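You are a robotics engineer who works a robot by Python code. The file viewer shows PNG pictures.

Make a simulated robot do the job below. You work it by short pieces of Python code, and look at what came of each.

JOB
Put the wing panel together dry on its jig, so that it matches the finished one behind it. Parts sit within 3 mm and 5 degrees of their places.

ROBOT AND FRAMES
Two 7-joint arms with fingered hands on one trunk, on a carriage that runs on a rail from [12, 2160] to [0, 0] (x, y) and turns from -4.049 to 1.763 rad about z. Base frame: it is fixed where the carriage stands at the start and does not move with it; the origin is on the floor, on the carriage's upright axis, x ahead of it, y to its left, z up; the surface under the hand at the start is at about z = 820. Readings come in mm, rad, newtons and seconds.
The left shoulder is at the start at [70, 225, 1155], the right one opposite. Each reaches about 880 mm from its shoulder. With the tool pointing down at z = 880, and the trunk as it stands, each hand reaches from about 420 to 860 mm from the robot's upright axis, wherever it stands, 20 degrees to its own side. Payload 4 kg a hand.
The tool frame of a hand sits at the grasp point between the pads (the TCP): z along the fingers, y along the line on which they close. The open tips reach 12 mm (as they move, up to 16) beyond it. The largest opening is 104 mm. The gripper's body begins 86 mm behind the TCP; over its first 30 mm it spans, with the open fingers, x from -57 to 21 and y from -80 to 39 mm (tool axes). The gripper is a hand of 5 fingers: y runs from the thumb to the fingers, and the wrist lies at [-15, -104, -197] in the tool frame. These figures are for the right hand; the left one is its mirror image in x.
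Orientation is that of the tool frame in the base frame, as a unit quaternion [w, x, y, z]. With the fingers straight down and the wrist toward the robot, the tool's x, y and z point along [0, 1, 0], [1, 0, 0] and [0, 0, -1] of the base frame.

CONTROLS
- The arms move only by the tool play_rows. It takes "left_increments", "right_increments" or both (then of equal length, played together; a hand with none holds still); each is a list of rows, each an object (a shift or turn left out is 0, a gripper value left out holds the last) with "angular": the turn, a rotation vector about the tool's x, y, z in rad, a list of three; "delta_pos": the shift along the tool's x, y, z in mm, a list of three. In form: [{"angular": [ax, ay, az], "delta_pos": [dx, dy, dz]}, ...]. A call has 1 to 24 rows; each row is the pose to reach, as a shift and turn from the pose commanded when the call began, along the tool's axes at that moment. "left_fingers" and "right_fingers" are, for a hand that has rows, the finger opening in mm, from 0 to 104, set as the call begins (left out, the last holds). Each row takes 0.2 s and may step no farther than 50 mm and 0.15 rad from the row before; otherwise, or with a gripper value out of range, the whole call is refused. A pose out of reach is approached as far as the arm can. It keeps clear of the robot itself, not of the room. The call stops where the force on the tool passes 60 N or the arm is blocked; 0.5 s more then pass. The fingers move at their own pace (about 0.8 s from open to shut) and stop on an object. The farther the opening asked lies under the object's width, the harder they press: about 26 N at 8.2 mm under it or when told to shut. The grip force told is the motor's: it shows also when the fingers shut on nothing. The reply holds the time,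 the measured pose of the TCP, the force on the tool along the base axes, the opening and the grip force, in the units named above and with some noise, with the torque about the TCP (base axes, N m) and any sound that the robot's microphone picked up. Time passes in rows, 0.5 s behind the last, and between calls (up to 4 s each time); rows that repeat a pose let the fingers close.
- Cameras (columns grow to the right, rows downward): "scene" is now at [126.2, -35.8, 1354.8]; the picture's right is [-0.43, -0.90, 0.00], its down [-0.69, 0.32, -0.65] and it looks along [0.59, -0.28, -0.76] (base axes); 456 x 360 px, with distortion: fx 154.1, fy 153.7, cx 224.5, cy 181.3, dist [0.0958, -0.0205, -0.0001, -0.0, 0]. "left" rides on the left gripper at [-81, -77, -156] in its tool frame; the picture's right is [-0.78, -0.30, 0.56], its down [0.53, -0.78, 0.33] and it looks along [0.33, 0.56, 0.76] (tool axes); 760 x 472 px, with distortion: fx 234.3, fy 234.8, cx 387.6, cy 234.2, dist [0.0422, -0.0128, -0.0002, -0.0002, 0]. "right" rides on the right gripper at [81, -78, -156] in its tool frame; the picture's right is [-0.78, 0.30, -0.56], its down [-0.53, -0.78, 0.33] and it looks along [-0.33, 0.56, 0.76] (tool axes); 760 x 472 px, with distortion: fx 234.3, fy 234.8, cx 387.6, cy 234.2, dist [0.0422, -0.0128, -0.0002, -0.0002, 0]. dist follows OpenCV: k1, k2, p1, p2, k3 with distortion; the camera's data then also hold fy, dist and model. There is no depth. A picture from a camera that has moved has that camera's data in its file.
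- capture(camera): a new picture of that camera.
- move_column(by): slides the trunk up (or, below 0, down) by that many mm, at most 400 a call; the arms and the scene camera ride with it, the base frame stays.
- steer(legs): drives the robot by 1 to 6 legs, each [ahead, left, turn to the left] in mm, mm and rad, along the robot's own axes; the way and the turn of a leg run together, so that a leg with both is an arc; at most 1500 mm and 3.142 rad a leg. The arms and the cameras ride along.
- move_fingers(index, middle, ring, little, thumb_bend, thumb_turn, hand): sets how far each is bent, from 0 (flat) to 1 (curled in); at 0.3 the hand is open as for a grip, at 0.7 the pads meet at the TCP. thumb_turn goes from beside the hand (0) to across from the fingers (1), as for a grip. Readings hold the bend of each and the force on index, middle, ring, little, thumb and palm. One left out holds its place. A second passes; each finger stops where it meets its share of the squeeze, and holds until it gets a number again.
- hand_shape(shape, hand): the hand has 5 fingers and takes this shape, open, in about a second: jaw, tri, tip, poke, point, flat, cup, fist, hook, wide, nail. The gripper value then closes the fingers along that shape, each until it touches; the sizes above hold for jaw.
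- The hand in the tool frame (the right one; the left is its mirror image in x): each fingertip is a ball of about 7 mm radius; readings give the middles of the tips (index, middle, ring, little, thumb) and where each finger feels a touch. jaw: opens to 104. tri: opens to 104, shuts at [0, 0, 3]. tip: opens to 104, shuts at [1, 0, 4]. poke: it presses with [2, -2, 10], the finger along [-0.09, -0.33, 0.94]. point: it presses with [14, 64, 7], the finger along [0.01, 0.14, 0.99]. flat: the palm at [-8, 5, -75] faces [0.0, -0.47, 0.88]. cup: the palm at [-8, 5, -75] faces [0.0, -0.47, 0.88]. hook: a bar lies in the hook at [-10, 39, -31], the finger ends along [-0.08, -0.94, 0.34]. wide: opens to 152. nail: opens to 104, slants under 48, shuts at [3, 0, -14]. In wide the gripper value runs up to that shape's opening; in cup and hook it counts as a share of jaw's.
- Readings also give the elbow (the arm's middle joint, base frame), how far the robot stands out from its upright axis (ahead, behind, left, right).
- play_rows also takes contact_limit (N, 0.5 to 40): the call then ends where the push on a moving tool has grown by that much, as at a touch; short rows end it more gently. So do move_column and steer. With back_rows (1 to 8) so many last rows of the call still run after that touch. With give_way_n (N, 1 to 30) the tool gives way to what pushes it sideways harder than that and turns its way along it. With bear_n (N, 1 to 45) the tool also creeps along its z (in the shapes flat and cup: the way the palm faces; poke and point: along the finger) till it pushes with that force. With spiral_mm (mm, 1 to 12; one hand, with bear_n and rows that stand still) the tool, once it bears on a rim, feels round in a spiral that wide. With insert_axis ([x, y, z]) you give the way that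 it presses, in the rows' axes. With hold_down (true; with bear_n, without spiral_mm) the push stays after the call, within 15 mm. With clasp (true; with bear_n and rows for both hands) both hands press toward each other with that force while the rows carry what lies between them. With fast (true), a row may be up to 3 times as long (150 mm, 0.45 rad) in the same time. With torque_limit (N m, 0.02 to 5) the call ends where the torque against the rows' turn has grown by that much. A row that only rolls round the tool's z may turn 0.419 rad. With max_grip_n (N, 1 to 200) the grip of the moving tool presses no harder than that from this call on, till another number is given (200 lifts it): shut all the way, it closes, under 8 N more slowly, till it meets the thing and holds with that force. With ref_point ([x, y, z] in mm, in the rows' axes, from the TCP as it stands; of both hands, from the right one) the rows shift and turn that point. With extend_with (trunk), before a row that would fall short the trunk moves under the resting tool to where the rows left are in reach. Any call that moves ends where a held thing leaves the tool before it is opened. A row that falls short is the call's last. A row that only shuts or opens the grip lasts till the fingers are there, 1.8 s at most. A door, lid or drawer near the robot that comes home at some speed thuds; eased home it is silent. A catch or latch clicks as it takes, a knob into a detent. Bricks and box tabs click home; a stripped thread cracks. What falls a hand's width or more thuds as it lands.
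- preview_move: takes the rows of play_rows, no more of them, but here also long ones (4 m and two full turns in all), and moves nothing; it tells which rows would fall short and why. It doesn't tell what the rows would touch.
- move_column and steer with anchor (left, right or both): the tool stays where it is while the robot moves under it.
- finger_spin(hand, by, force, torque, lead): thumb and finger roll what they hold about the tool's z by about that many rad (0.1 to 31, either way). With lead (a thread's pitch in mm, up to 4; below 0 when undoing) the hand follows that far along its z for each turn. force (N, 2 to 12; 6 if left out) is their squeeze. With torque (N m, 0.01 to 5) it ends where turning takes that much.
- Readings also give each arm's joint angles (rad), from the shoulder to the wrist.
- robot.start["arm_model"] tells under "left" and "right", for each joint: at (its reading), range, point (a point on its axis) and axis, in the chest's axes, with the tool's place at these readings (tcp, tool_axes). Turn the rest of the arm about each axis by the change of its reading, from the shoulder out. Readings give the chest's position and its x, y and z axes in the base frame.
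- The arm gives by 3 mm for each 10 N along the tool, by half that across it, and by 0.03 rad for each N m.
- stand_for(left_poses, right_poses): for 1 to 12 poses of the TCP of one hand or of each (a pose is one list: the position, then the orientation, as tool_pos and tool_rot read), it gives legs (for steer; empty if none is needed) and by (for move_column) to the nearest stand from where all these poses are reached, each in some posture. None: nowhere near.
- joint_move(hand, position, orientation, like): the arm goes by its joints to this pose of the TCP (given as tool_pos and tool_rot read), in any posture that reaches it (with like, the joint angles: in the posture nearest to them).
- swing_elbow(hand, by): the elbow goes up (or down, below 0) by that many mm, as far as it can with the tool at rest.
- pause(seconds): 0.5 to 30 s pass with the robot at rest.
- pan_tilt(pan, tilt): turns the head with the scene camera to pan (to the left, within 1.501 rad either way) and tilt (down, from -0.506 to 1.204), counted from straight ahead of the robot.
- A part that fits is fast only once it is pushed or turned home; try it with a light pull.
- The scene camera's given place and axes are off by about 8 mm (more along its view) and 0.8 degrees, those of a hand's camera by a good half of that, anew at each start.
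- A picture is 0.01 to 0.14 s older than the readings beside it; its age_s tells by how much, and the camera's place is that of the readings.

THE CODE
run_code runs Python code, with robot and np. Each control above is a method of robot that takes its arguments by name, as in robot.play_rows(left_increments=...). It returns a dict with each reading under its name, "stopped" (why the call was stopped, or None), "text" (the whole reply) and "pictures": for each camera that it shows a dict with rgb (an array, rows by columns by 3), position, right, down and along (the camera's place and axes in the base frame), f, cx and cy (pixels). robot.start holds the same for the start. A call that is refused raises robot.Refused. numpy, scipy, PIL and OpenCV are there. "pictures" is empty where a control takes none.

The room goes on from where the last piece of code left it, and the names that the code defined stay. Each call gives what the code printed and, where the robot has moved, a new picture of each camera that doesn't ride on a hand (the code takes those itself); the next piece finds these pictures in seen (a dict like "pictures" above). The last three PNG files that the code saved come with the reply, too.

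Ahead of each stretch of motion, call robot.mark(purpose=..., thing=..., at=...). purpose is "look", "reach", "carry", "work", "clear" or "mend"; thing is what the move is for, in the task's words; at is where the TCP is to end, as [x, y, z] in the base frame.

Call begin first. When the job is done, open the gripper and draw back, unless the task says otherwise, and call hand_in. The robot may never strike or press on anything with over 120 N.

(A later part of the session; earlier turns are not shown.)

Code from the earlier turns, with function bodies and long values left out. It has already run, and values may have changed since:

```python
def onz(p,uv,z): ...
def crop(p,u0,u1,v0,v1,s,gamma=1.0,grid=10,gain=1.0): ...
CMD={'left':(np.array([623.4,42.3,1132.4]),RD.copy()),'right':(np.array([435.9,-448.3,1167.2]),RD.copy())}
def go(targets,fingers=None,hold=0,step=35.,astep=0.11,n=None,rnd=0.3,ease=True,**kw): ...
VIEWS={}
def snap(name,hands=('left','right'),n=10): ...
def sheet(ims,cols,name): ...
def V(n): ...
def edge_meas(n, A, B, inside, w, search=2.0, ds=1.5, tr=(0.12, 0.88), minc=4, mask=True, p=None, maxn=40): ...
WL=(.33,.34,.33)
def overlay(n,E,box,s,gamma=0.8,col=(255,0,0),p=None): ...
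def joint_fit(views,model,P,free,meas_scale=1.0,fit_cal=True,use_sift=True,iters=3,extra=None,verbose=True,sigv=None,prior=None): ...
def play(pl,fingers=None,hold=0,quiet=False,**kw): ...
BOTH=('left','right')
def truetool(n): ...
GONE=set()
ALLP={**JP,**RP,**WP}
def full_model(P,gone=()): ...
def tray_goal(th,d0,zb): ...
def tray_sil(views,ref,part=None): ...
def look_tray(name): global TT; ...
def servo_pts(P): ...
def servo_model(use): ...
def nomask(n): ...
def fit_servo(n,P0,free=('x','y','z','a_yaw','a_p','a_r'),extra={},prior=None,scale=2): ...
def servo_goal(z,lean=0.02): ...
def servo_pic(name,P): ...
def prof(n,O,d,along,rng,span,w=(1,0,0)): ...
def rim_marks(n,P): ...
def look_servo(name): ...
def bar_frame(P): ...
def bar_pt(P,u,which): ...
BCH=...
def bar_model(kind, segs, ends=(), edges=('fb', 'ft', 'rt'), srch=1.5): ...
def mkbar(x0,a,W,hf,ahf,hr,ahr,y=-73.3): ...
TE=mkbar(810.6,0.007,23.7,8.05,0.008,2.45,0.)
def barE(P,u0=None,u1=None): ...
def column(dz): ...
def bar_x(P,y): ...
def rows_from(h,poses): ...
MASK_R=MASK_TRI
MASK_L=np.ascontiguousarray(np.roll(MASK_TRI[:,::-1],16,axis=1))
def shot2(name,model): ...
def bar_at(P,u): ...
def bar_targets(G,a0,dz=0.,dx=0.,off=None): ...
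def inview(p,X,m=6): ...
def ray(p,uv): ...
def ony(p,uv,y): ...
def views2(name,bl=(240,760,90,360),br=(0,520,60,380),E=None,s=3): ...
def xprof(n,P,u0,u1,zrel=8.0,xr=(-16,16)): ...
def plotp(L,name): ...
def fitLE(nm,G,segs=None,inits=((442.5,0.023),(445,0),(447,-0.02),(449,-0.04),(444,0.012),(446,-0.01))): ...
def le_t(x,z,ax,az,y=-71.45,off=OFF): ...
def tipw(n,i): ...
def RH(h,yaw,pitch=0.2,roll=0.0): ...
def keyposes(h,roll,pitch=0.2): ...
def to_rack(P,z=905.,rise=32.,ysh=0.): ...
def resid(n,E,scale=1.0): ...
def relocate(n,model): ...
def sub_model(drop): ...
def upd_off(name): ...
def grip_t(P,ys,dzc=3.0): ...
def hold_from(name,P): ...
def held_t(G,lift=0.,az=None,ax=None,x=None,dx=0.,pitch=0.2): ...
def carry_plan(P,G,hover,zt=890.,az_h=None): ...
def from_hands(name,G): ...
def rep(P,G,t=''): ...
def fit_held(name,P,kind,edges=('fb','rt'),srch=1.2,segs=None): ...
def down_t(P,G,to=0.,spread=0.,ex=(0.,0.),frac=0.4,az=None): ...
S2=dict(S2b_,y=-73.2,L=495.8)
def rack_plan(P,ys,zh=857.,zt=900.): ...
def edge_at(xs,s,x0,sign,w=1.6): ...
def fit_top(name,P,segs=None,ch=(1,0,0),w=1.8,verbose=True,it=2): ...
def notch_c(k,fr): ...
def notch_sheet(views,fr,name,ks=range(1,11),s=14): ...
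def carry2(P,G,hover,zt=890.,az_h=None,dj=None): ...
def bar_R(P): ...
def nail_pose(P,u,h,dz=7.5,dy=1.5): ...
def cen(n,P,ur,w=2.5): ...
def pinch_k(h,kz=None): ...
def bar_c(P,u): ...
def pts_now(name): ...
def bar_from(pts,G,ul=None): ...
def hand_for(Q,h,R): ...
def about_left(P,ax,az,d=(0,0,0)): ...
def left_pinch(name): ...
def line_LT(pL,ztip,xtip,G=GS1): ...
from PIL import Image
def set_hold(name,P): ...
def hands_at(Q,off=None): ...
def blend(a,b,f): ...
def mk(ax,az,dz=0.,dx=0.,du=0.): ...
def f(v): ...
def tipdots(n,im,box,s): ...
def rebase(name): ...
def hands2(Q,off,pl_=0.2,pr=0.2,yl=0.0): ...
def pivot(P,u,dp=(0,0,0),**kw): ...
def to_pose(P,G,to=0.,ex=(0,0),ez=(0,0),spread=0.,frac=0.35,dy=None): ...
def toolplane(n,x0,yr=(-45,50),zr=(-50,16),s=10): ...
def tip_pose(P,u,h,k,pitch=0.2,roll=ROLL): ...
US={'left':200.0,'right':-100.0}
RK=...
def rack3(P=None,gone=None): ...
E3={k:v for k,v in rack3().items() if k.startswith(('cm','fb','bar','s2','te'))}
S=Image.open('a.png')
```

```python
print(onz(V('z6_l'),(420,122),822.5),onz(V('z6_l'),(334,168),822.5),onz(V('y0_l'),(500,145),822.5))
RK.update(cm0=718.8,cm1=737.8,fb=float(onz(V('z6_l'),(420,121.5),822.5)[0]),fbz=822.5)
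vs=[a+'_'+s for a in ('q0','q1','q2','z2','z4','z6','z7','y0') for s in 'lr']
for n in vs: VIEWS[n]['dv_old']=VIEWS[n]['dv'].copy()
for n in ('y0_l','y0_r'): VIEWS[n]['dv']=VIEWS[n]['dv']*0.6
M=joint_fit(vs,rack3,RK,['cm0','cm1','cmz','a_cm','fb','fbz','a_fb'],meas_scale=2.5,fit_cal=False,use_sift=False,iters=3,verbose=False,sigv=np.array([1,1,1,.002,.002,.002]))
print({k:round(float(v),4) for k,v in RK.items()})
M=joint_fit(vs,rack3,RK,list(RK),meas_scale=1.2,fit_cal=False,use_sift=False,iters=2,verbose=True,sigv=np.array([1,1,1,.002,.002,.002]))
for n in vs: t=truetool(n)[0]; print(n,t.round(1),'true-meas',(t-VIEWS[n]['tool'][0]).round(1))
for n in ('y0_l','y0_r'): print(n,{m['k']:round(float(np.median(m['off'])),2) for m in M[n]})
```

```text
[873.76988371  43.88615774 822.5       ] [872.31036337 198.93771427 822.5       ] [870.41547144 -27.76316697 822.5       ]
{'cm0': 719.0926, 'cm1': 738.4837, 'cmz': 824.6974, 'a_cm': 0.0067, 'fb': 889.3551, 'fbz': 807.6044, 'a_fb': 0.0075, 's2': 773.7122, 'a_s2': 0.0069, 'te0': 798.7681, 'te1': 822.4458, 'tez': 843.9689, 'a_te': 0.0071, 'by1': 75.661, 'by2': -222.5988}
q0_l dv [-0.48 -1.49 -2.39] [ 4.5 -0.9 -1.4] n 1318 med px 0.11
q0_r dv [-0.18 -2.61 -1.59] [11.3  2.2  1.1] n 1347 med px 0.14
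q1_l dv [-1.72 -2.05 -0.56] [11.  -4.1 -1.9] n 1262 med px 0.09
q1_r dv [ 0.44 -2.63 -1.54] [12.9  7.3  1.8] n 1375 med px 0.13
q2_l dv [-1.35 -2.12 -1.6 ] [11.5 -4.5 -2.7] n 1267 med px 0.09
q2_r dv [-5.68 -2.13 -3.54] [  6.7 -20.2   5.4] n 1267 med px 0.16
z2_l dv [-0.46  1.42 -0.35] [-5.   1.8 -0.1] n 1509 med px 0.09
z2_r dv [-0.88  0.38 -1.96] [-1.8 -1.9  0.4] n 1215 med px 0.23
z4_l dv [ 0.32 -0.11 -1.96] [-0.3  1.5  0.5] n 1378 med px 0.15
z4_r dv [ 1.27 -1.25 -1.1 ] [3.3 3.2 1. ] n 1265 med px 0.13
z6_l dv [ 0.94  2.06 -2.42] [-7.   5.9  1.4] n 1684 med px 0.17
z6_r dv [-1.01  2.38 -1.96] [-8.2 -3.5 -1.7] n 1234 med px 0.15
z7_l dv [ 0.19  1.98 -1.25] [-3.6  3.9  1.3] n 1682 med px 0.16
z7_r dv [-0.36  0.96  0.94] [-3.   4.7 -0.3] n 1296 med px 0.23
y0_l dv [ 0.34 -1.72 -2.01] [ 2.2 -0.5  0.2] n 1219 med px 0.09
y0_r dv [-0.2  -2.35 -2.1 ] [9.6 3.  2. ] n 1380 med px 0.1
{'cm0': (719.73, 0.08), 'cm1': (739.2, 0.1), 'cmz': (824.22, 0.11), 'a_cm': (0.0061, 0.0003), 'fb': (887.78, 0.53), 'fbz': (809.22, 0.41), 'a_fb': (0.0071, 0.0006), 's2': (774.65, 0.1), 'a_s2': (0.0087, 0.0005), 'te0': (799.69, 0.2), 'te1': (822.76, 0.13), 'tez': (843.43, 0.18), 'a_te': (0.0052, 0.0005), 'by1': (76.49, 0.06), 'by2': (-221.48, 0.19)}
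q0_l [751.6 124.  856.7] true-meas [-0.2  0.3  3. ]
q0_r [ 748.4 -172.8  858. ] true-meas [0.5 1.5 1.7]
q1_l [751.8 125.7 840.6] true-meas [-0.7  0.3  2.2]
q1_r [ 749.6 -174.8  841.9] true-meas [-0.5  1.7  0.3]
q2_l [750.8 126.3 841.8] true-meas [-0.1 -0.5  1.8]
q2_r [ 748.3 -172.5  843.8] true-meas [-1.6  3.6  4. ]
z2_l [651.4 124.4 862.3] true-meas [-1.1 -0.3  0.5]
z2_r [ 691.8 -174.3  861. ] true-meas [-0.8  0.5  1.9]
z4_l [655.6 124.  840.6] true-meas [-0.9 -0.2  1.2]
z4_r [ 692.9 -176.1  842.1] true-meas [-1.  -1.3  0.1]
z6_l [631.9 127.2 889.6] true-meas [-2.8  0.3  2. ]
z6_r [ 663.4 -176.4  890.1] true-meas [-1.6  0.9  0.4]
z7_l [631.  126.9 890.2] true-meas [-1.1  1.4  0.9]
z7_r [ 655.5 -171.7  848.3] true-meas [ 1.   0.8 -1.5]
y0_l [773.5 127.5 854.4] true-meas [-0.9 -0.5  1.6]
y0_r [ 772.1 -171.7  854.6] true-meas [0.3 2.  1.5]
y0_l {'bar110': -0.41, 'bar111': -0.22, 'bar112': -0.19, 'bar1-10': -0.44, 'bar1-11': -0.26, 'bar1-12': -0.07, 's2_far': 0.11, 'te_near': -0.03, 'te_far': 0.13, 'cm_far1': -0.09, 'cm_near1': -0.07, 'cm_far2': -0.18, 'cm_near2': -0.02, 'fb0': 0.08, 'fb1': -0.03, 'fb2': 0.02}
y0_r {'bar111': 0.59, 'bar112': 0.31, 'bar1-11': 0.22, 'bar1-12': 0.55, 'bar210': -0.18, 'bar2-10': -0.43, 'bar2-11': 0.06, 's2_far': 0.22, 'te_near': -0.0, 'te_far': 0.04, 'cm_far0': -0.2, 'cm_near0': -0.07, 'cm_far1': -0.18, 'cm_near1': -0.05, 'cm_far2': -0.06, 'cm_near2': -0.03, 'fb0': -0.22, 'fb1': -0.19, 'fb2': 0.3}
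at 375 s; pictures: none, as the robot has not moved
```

```python
T={'left':[(CMD['left'][0]+[1.1,0,-3],CMD['left'][1]),(CMD['left'][0]+[1.1,0,-15.8],CMD['left'][1])],
   'right':[(CMD['right'][0]+[0.9,-1.2,-3],CMD['right'][1]),(CMD['right'][0]+[0.9,-1.2,-15.8],CMD['right'][1])]}
r=go(T,n=6,contact_limit=2.0)
for h in BOTH: print(h,r[h+'_fingertips'][0],r[h+'_fingertips'][4],r.get(h+'_touch'))
def shot3(name,model=None,sig=np.array([1,1,1,.002,.002,.002])):
    model=model or rack3
    snap(name,BOTH); VIEWS[name+'_r']['free']=MASK_R; VIEWS[name+'_l']['free']=MASK_L
    for s in 'lr':
        n=name+'_'+s; VIEWS[n]['dv']=np.array([0,-1.5,-1.8,0.005,0,0])
        M=joint_fit([n],model,{},[],meas_scale=2.5,fit_cal=False,use_sift=False,iters=3,verbose=False,sigv=sig)
        t=truetool(n)[0]; p=VIEWS[n]
        print(n,'dv',p['dv'][:3].round(1),(p['dv'][3:]*1e3).round(1),'tool',t.round(2),'-cmd',(t-p['cmd'][0]).round(2),'-meas',(t-p['tool'][0]).round(2),'edges',len(M[n]),'med',np.median(np.abs(np.concatenate([m['off'] for m in M[n]]))).round(2))
shot3('y1')
S2n=dict(S2,x=S2['x']+0.8,y=S2['y']+0.5); TEn=dict(TE,x=TE['x']+0.7,y=TE['y']+0.5)
for h in BOTH:
    t,R=truetool('y1_'+h[0]); print(h,'stringer centre in tool',(R.T@(bar_c(S2n,US[h])-t)).round(2))
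E={**{'s'+k:v for k,v in barE(S2n).items()},**{'t'+k:v for k,v in barE(TEn).items()}}
bl=(355,430,225,310); br=(345,420,225,310)
sheet([tipdots('y1_l',overlay('y1_l',E,bl,11,gamma=0.6),bl,11),tipdots('y1_r',overlay('y1_r',E,br,11,gamma=0.6),br,11)],2,'a.png')
sheet([overlay('y1_l',E,(360,760,60,300),2),overlay('y1_r',E,(0,400,60,300),2)],2,'b.png')
```

```text
t 376.4 stopped: None
  left [775.6, 124.7, 836.0] cmd [775.  127.6 838.1] rot [-0.001  0.002 -0.003] F [0.0, 0.1, 0.2] T [0.0, 0.02, 0.01] gap 13.2 grip 0.0 ff [0.1, 0.1, 0.0, 0.0, 0.0, 0.1]
  right [774.0, -173.0, 838.2] cmd [ 772.8 -175.1  837.8] rot [0.003 0.005 0.005] F [-0.2, 0.1, 0.0] T [-0.02, -0.01, -0.02] gap 10.5 grip 0.1 ff [0.0, 0.0, 0.0, 0.0, 0.0, 0.1]
left [-0.9, 13.2, 4.3] [-0.3, -13.2, 3.1] None
right [1.1, 12.9, 4.2] [0.3, -14.0, 3.2] None
y1 left cam in tool [ -80.3  -78.3 -155.6] cam-cmd [ -82.4  -77.6 -153.2] [0.6712 0.6679 2.5089]
y1 right cam in tool [  80.3  -78.3 -154.5] cam-cmd [  81.6  -76.5 -155. ] [ 0.668  -0.6656 -2.5078]
y1_l dv [-1.5 -1.6 -0.7] [ 7.4 -1.4 -0.5] tool [775.03 126.16 836.9 ] -cmd [ 0.05 -1.4  -1.18] -meas [-0.57  1.46  0.9 ] edges 16 med 0.2
y1_r dv [-2.6  2.9 -1.9] [-20.9  -9.6  -5.6] tool [ 773.55 -172.67  837.7 ] -cmd [ 0.78  2.4  -0.09] -meas [-0.45  0.33 -0.5 ] edges 18 med 0.11
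left stringer centre in tool [ 0.96  1.29 -1.05]
right stringer centre in tool [-0.01  0.7  -0.06]
at 376 s; pictures: scene, a.png, b.png
```

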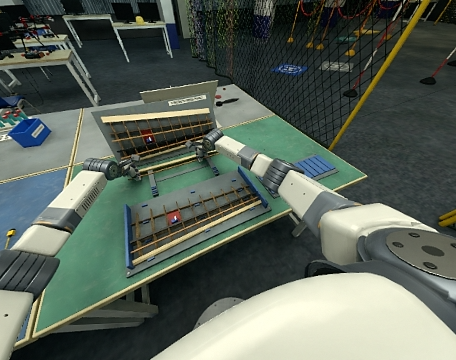

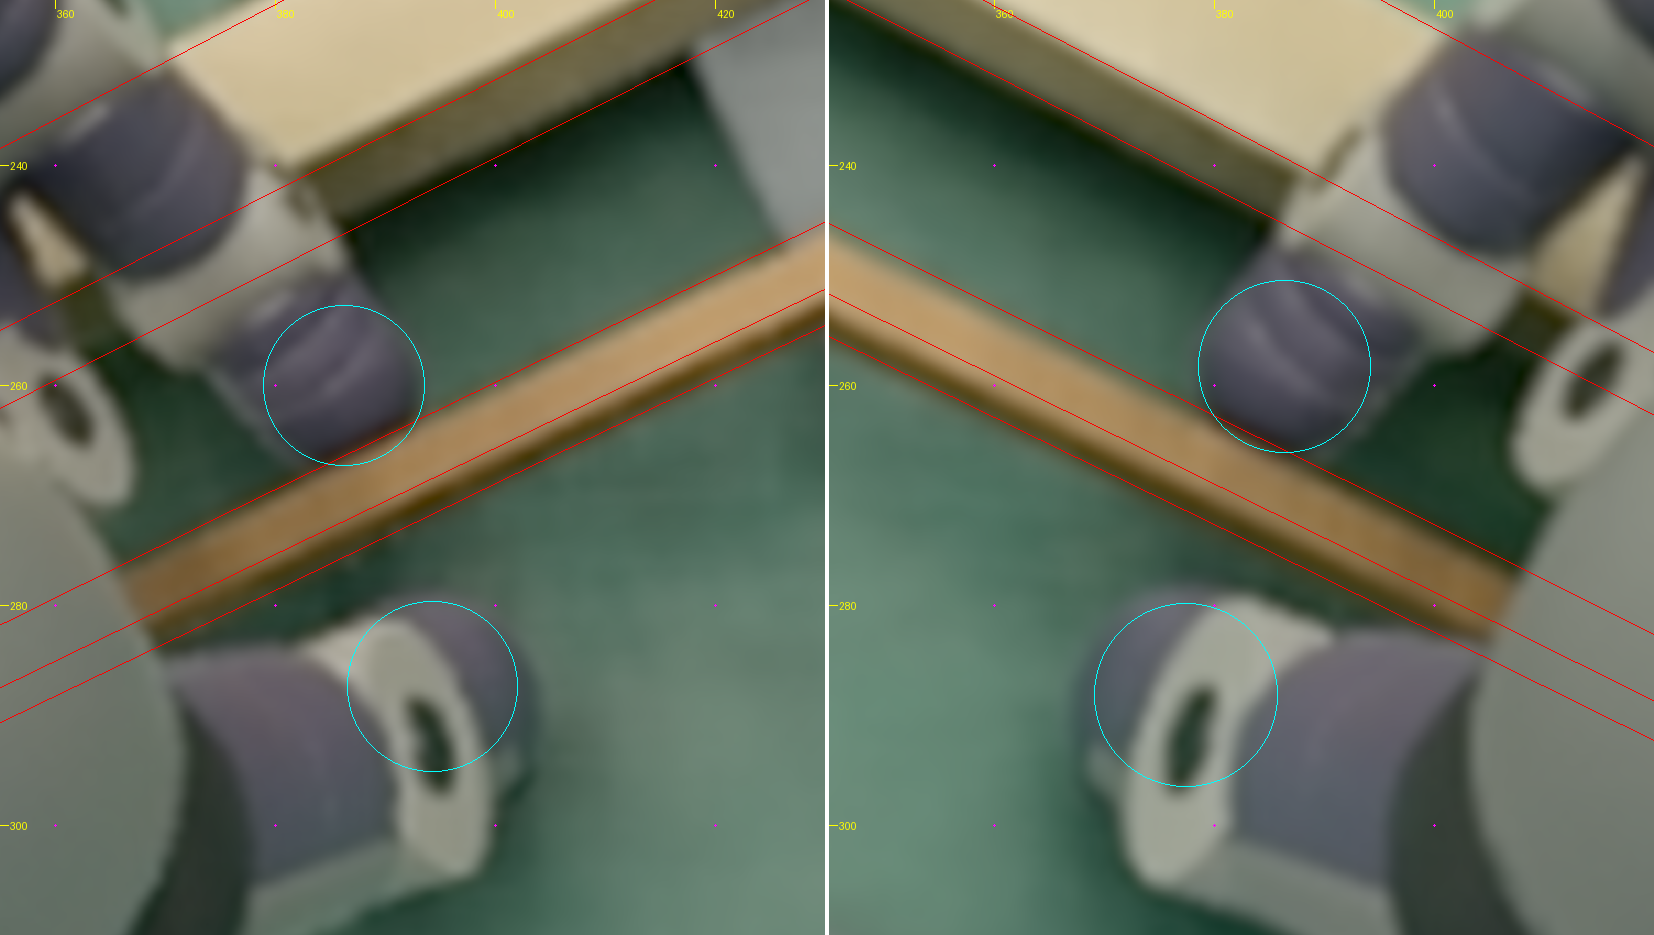

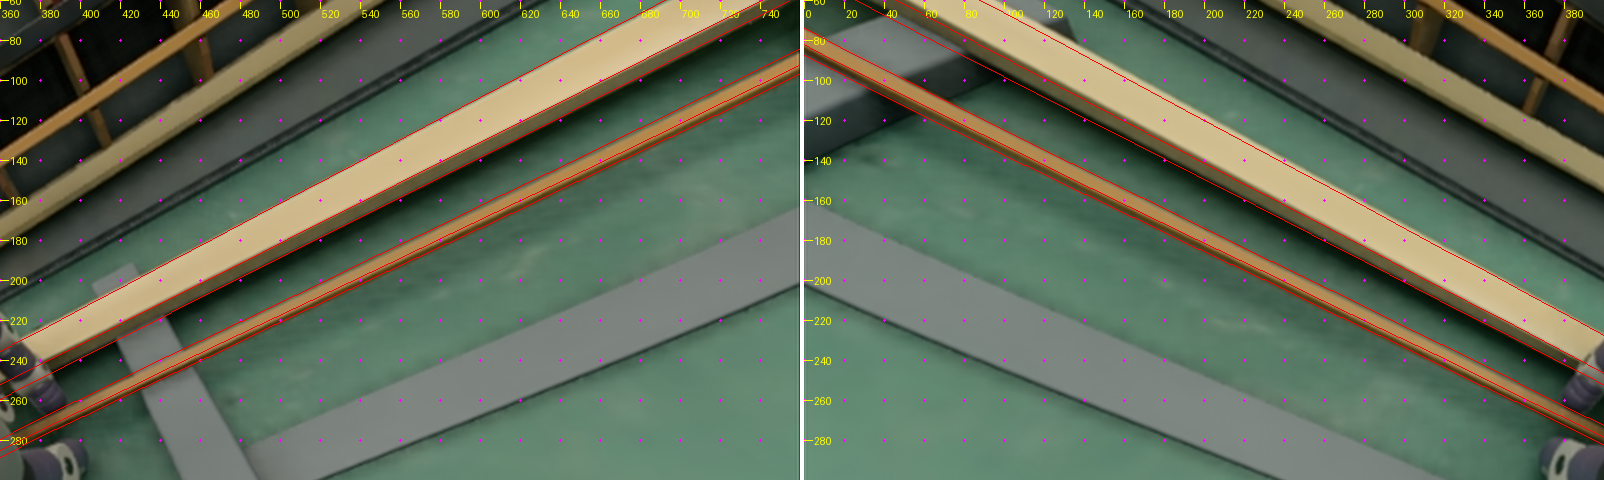

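```python
def rack4(P=None): return {k:v for k,v in rack3().items() if not k.startswith('te_')}
shot3('y2',rack4)
for h in BOTH:
    t,R=truetool('y2_'+h[0]); print(h,'stringer centre in tool',(R.T@(bar_c(S2n,US[h])-t)).round(2))
print(BCH)
for n,segs in (('y0_l',[(-30,30),(30,100),(100,180)]),('y2_l',[(-30,30),(30,100),(100,180)]),('y0_r',[(-80,-20),(-20,50),(50,130)]),('y2_r',[(-80,-20),(-20,50),(50,130)])):
    out=[]
    for u0,u1 in segs:
        for k,ins,w in (('ft',(1,0,0),WL),('rt',(-1,0,0),(1,-.5,0))):
            m=edge_meas(n,bar_pt(TEn,u0,k),bar_pt(TEn,u1,k),np.array(ins,float),w,4.0); out.append(None if m is None else round(float(np.median(m['off'])),2))
    print(n,out)
overlay('y2_l',E,(340,760,40,300),4).save('a.png'); overlay('y2_r',E,(0,420,20,300),4).save('b.png')
```

```text
y2 left cam in tool [ -80.3  -78.3 -155.6] cam-cmd [ -82.4  -77.6 -153.2] [0.6712 0.6679 2.5089]
y2 right cam in tool [  80.3  -78.3 -154.5] cam-cmd [  81.6  -76.5 -155. ] [ 0.668  -0.6656 -2.5078]
y2_l dv [-2.  -2.9 -1.6] [11.3 -2.2 -2.4] tool [774.84 126.14 838.17] -cmd [-0.14 -1.41  0.09] -meas [-0.76  1.44  2.17] edges 14 med 0.09
y2_r dv [-3.4  1.9 -2.8] [-17.9 -13.1  -3.6] tool [ 773.26 -172.17  838.71] -cmd [0.49 2.91 0.93] -meas [-0.74  0.83  0.51] edges 16 med 0.1
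left stringer centre in tool [1.22 1.39 0.2 ]
right stringer centre in tool [-0.71  0.89  0.85]
{'le': {'fb': (1, -0.3, -0.4), 'ft': (1, 0, 0), 'rt': (1, 0, -0.3), 'end': (1, -0.5, 0)}, 'te': {'fb': (1, -0.3, -0.4), 'ft': (1, 0, 0), 'rt': (1, 0, -0.3), 'end': (1, -0.5, 0)}, 'st': {'fb': (1, -0.5, -0.5), 'ft': (1, 0, 0), 'rt': (1, -0.3, -0.6), 'end': (1, -0.7, 0)}, 'sp': {'fb': (0, -1, 0), 'ft': None, 'rt': (0, -1, 0), 'end': (0, -1, 0)}}
y0_l [0.24, -0.18, 0.37, -0.22, 0.49, -0.29]
y2_l [-0.57, 0.19, -1.1, 0.81, -1.64, 1.32]
y0_r [0.21, -0.21, 0.34, -0.26, 0.48, -0.39]
y2_r [-0.71, 1.37, -1.37, 2.0, -2.25, 2.87]
at 376 s; pictures: a.png, b.png
```

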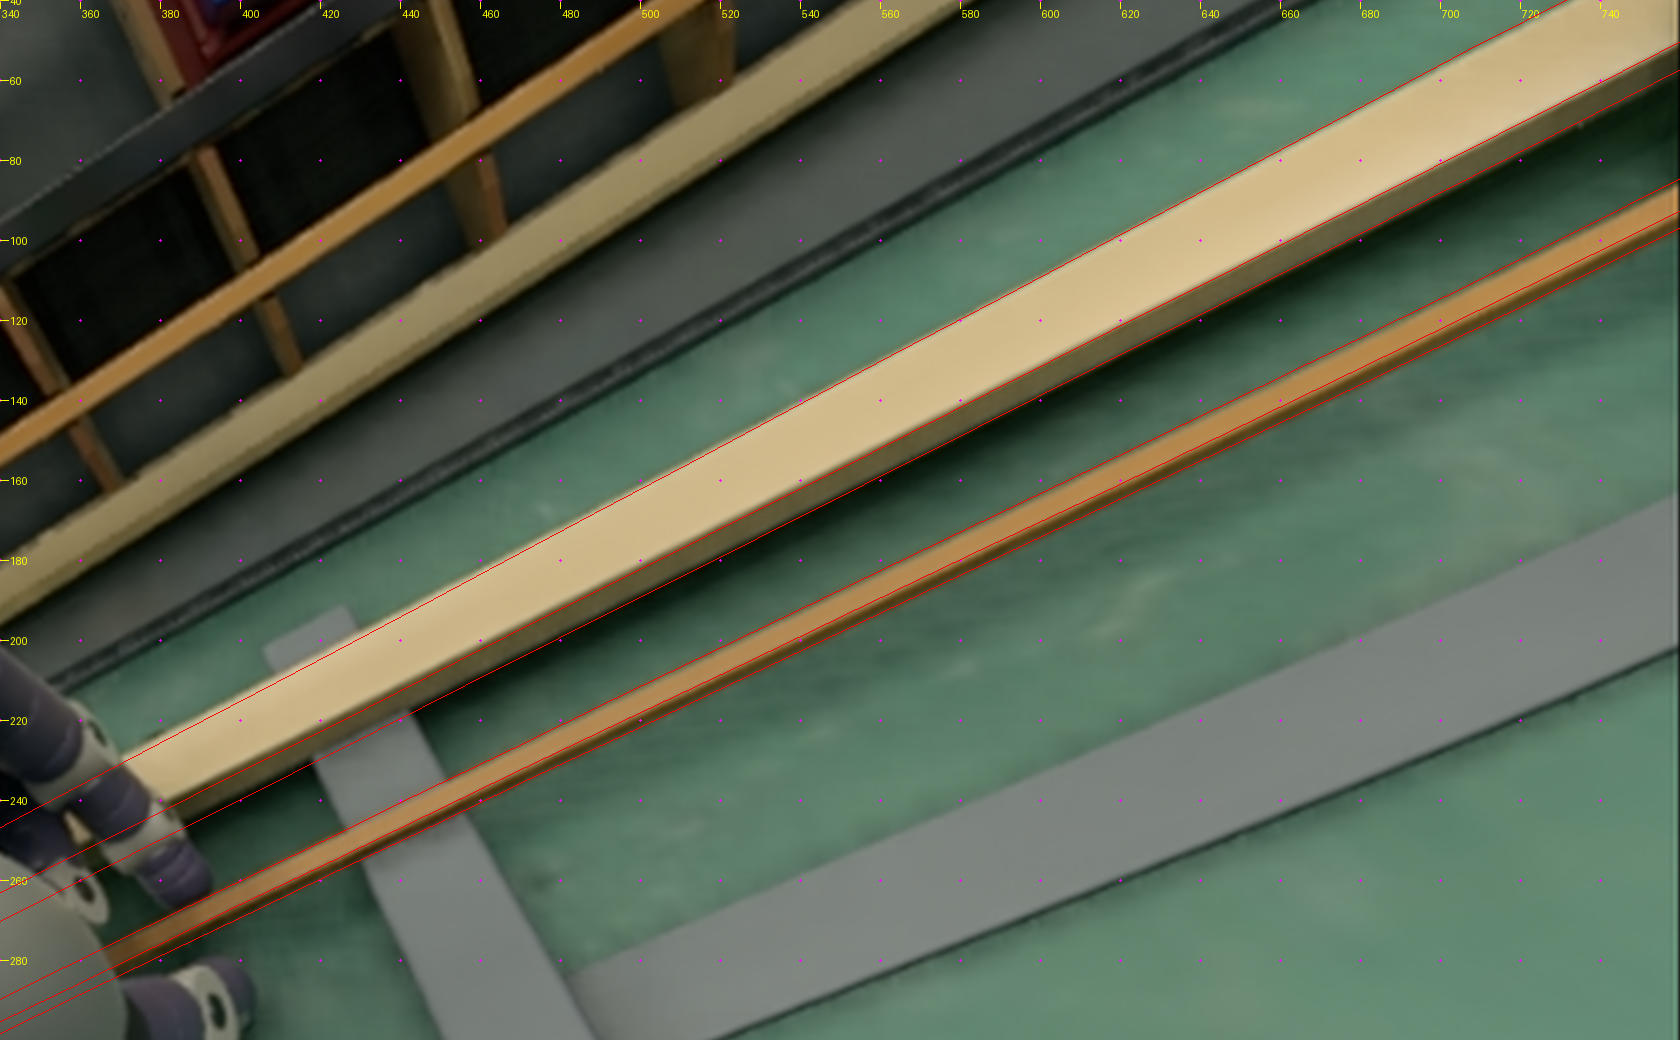

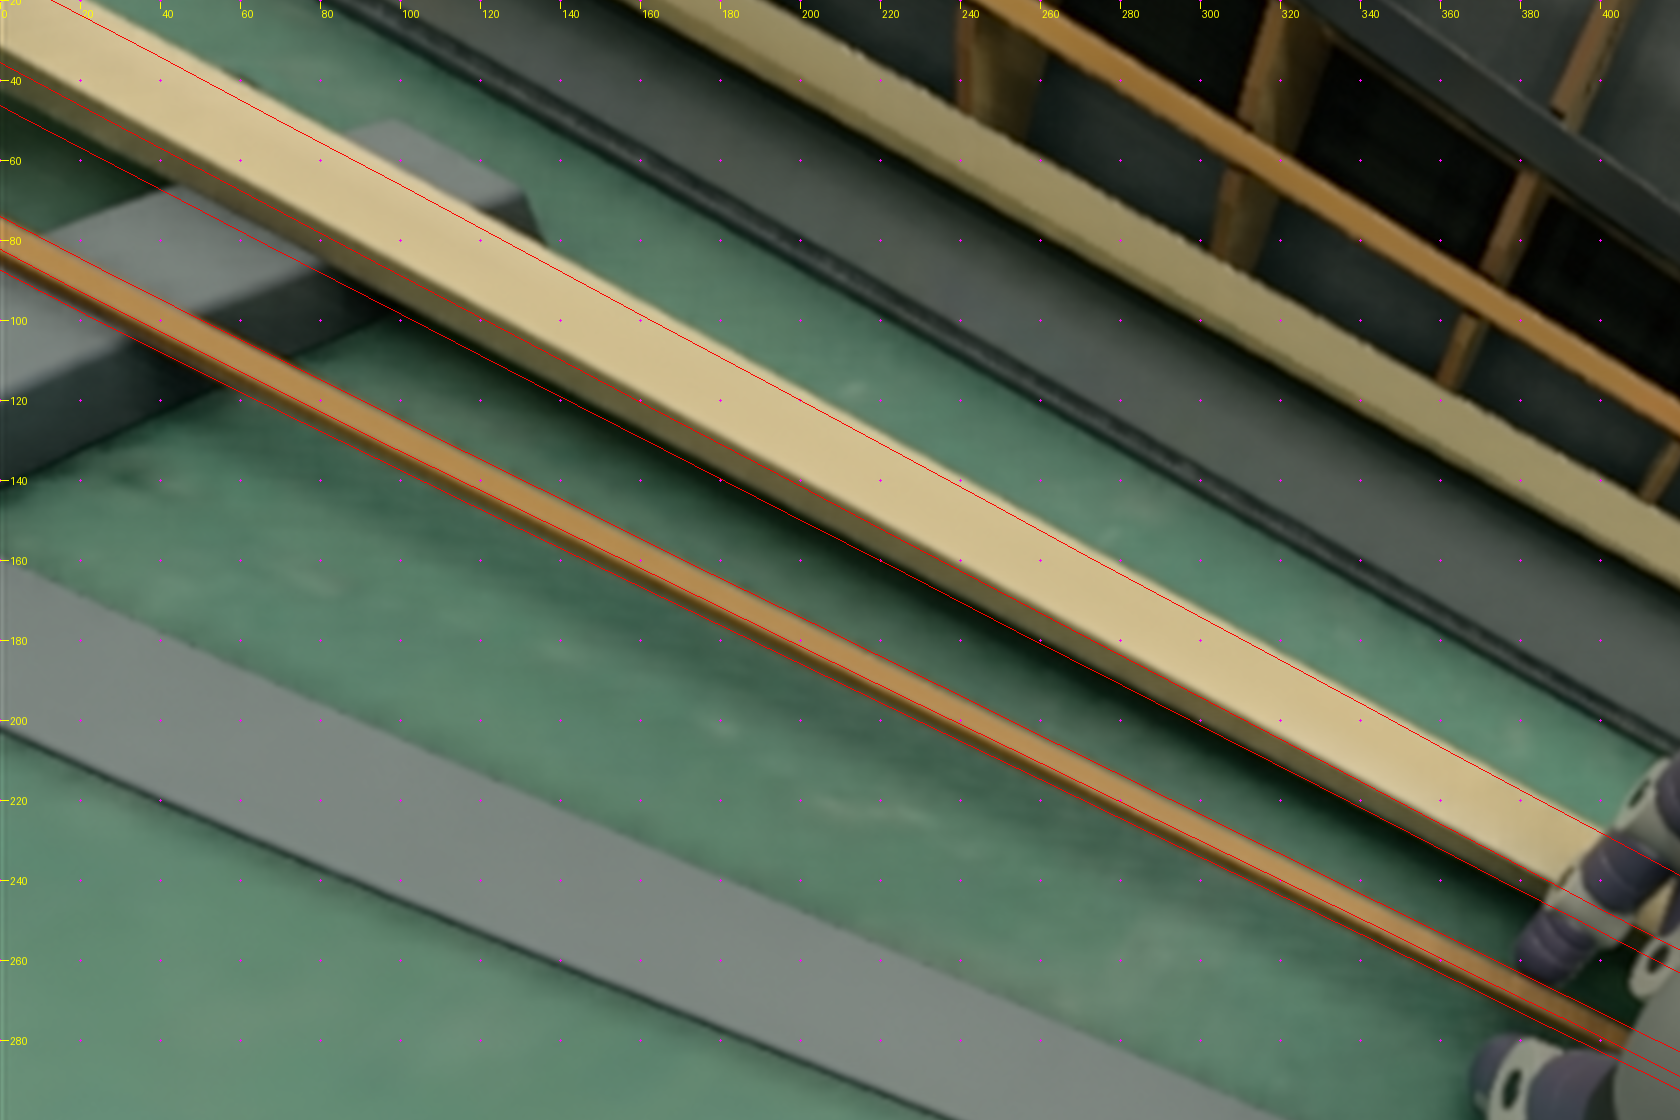

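```python
T={'left':[(CMD['left'][0]+[0.0,0,1.5],CMD['left'][1])]*5,'right':[(CMD['right'][0]+[0.0,0,1.0],CMD['right'][1])]*5}
r=play(T,fingers={'left':0,'right':0},max_grip_n=7.8)
for h in BOTH: print(h,r[h+'_fingertips'][0],r[h+'_fingertips'][4],r.get(h+'_touch'))
def rack5(P=None): return {k:v for k,v in rack3().items() if not k.startswith(('te_','s2_'))}
shot3('y3',rack5)
S3=fit_top('y3',S2n); 
for h in BOTH:
    t,R=truetool('y3_'+h[0]); print(h,'stringer centre in tool',(R.T@(bar_c(S3,US[h])-t)).round(2))
E=barE(S3)
bl=(365,425,245,300); br=(355,415,245,300)
sheet([overlay('y3_l',E,bl,12,gamma=0.6),overlay('y3_r',E,br,12,gamma=0.6),crop(V('q2_l'),*bl,12,gamma=0.6),crop(V('q2_r'),*br,12,gamma=0.6)],2,'a.png')
```

```text
t 377.9 stopped: None
  left [774.8, 125.6, 837.8] cmd [775.  127.6 839.6] rot [-0.001  0.002 -0.003] F [-1.0, 0.4, 0.7] T [-0.05, 0.01, 0.02] gap 1.9 grip 7.5 ff [7.2, 0.1, 0.1, 0.0, 7.1, 0.0]
  right [773.0, -173.6, 837.9] cmd [ 772.8 -175.1  838.8] rot [0.003 0.005 0.002] F [1.4, 0.7, 0.6] T [0.01, -0.01, -0.04] gap 0.2 grip 8.2 ff [0.1, 0.1, 0.0, 0.0, 0.1, 0.0]
  * left_mean force [-0.23, 0.18, 0.35]
  * left_touch [[-1.3, 3.1, 4.2], None, None, None, [-0.5, -0.6, 3.5]]
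  * right_mean force [-0.38, -0.16, -0.07]
left [-1.4, 8.2, 3.9] [0.4, -7.7, 3.1] [[-1.3, 3.1, 4.2], None, None, None, [-0.5, -0.6, 3.5]]
right [1.9, 3.7, 3.8] [0.3, -4.7, 3.5] None
y3 left cam in tool [ -82.5  -76.8 -156.9] cam-cmd [ -83.7  -76.9 -155.1] [0.6732 0.671  2.5081]
y3 right cam in tool [  80.9  -77.5 -156.2] cam-cmd [  81.6  -76.6 -155.7] [ 0.6692 -0.6659 -2.5078]
y3_l dv [-0.9  2.9 -4. ] [-13.4   9.    2. ] tool [774.18 126.24 843.03] -cmd [-0.79 -1.32  3.45] -meas [-0.62  0.64  5.23] edges 13 med 0.13
y3_r dv [-3.4  2.2 -2.3] [-17.2 -12.9  -4.3] tool [ 773.09 -172.66  839.71] -cmd [0.33 2.42 0.92] -meas [0.09 0.94 1.81] edges 15 med 0.1
x 777.41 a 0.0094 res [-0.64  1.08  0.62 -0.84 -0.21 -0.65  0.94 -0.29] W [5.9 5.  5.2 5.1 6.7 8.  5.2 5.2]
left stringer centre in tool [2.18 4.57 5.35]
right stringer centre in tool [-0.45  3.17  2.16]
at 378 s; pictures: scene, a.png
```

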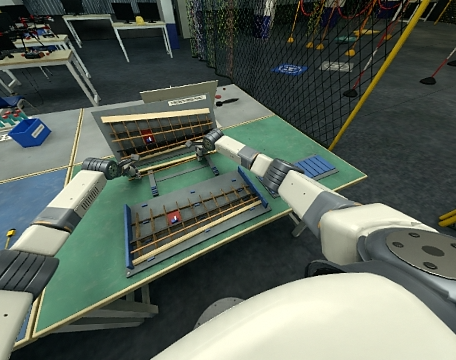

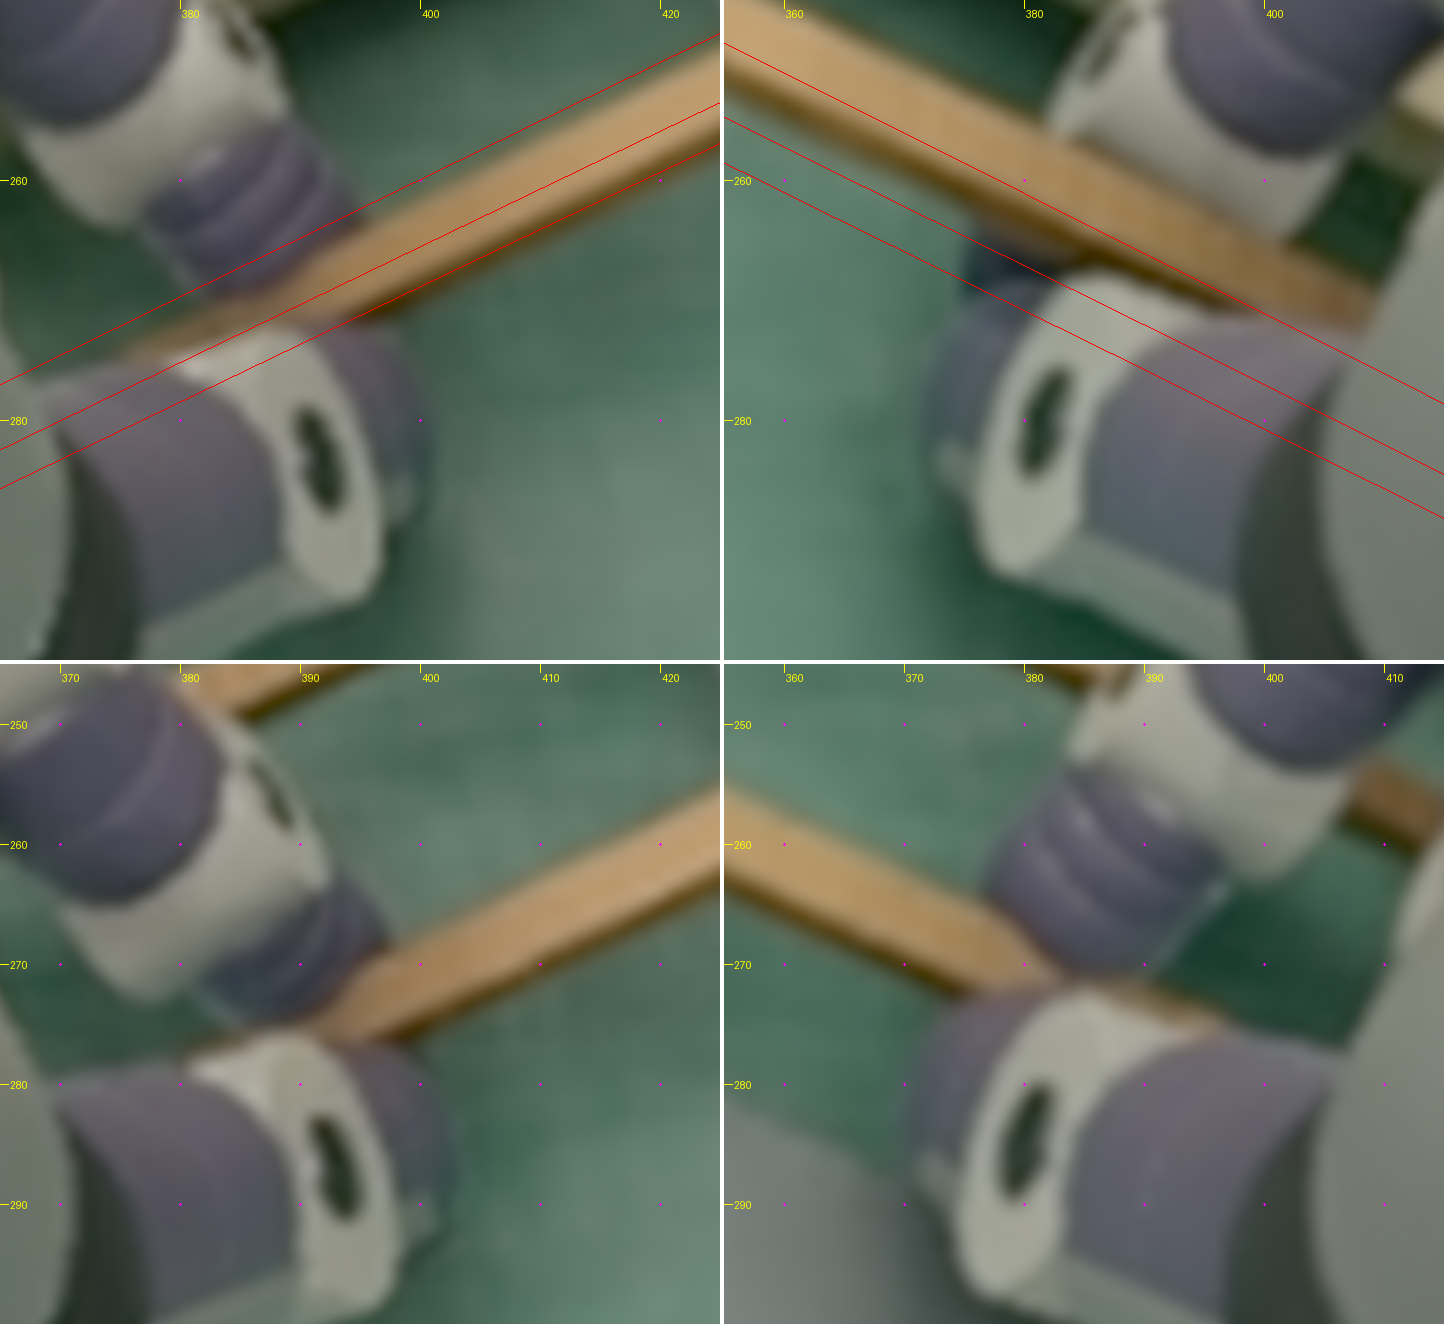

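```python
def rack6(P=None): return {k:v for k,v in rack3().items() if not k.startswith(('te_','s2_','fb'))}
def rack7(P=None): return {k:v for k,v in rack3().items() if not k.startswith(('te_','s2_'))}
def reloc(n,dv0,models=(rack6,rack7),scale=1.5):
    VIEWS[n]['dv']=np.array(dv0,float)
    for i,m in enumerate(models):
        M=joint_fit([n],m,{},[],meas_scale=scale if i==0 else 1.0,fit_cal=False,use_sift=False,iters=2,verbose=False,sigv=np.array([1,1,1,.002,.002,.002]))
        t=truetool(n)[0]; p=VIEWS[n]
        print(n,'dv',p['dv'][:3].round(1),(p['dv'][3:]*1e3).round(1),'tool',t.round(2),'-meas',(t-p['tool'][0]).round(2),{m['k']:round(float(np.median(m['off'])),1) for m in M[n]})
for n in ('y2_l','y2_r','y3_l','y3_r'): reloc(n,VIEWS['y0_'+n[-1]]['dv'])
E={**{k:v for k,v in rack3().items() if k.startswith(('cm','fb','bar'))},**barE(S2n)}
overlay('y3_l',E,(340,760,40,320),3.7).save('a.png'); overlay('y3_r',E,(0,520,20,370),3).save('b.png')
```

```text
y2_l dv [-1.3 -0.9 -2.2] [ 0.2  1.8 -0.1] tool [774.76 125.99 838.37] -meas [-0.84  1.29  2.37] {'bar112': -1.4, 'bar1-10': 1.1, 'bar1-11': 1.2, 'bar1-12': 1.2, 'cm_far1': 0.0, 'cm_near1': -0.0, 'cm_far2': -0.1, 'cm_near2': -0.1}
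y2_l dv [-2.9 -4.1 -2.2] [15.8 -5.2 -3.4] tool [774.72 126.15 839.11] -meas [-0.88  1.45  3.11] {'bar110': -0.4, 'bar111': -0.0, 'bar112': -0.1, 'bar1-10': -0.3, 'bar1-11': -0.1, 'bar1-12': -0.1, 'cm_far1': 0.1, 'cm_near1': 0.0, 'cm_far2': -0.0, 'cm_near2': 0.1, 'fb0': -0.1, 'fb1': -0.2, 'fb2': -0.2}
y2_r dv [-3.5 -4.1 -3.2] [ 8.7 -8.   5. ] tool [ 772.93 -170.85  839.83] -meas [-1.07  2.15  1.63] {'bar112': 0.2, 'bar1-11': 0.1, 'bar1-12': 0.4, 'bar210': -0.0, 'bar2-10': -0.2, 'bar2-11': 0.6, 'cm_far0': 0.1, 'cm_near0': 0.0, 'cm_far1': -0.0, 'cm_near1': 0.0, 'cm_far2': 0.0, 'cm_near2': -0.0}
y2_r dv [-0.2 -4.7 -1.1] [17.5  8.   2.8] tool [ 773.31 -171.84  837.94] -meas [-0.69  1.16 -0.26] {'bar112': 0.2, 'bar1-11': -0.1, 'bar1-12': 0.5, 'bar210': -0.1, 'bar2-10': -0.3, 'bar2-11': 0.4, 'cm_far0': 0.0, 'cm_near0': 0.0, 'cm_far1': -0.1, 'cm_near1': -0.0, 'cm_far2': 0.0, 'cm_near2': -0.0, 'fb0': -1.2, 'fb1': -0.8, 'fb2': 0.0}
y3_l dv [-0.1  0.2 -1.2] [ 0.1 -0.2  0. ] tool [775.1  124.43 840.31] -meas [ 0.3  -1.17  2.51] {'cm_far1': 0.0, 'cm_near1': -0.0, 'cm_far2': -0.0, 'cm_near2': -0.1}
y3_l dv [-0.3 -0.7  0.1] [ 6.9 -2.2 -1.5] tool [775.41 124.72 839.22] -meas [ 0.61 -0.88  1.42] {'cm_far1': -0.1, 'cm_near1': -0.1, 'cm_far2': -0.2, 'cm_near2': -0.1, 'fb0': -0.2, 'fb1': -0.1, 'fb2': -0.1}
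y3_r dv [-3.3 -3.3 -2.5] [ 7.7 -7.1  3.7] tool [ 772.86 -171.49  840.58] -meas [-0.14  2.11  2.68] {'bar112': 0.3, 'bar1-11': 0.2, 'bar1-12': 0.3, 'bar210': -0.0, 'bar2-10': 0.0, 'bar2-11': -0.1, 'cm_far0': 0.1, 'cm_near0': 0.1, 'cm_far1': 0.0, 'cm_near1': 0.0, 'cm_far2': 0.0, 'cm_near2': -0.0}
y3_r dv [-0.6 -4.3 -0.7] [17.6  6.5  2.7] tool [ 773.14 -172.23  839.15] -meas [0.14 1.37 1.25] {'bar112': 0.2, 'bar1-11': 0.0, 'bar1-12': 0.5, 'bar210': -0.1, 'bar2-10': -0.0, 'bar2-11': -0.2, 'cm_far0': 0.0, 'cm_near0': 0.0, 'cm_far1': -0.0, 'cm_near1': 0.0, 'cm_far2': 0.0, 'cm_near2': 0.0, 'fb0': -1.4, 'fb1': -1.0, 'fb2': -0.1}
at 378 s; pictures: a.png, b.png
```

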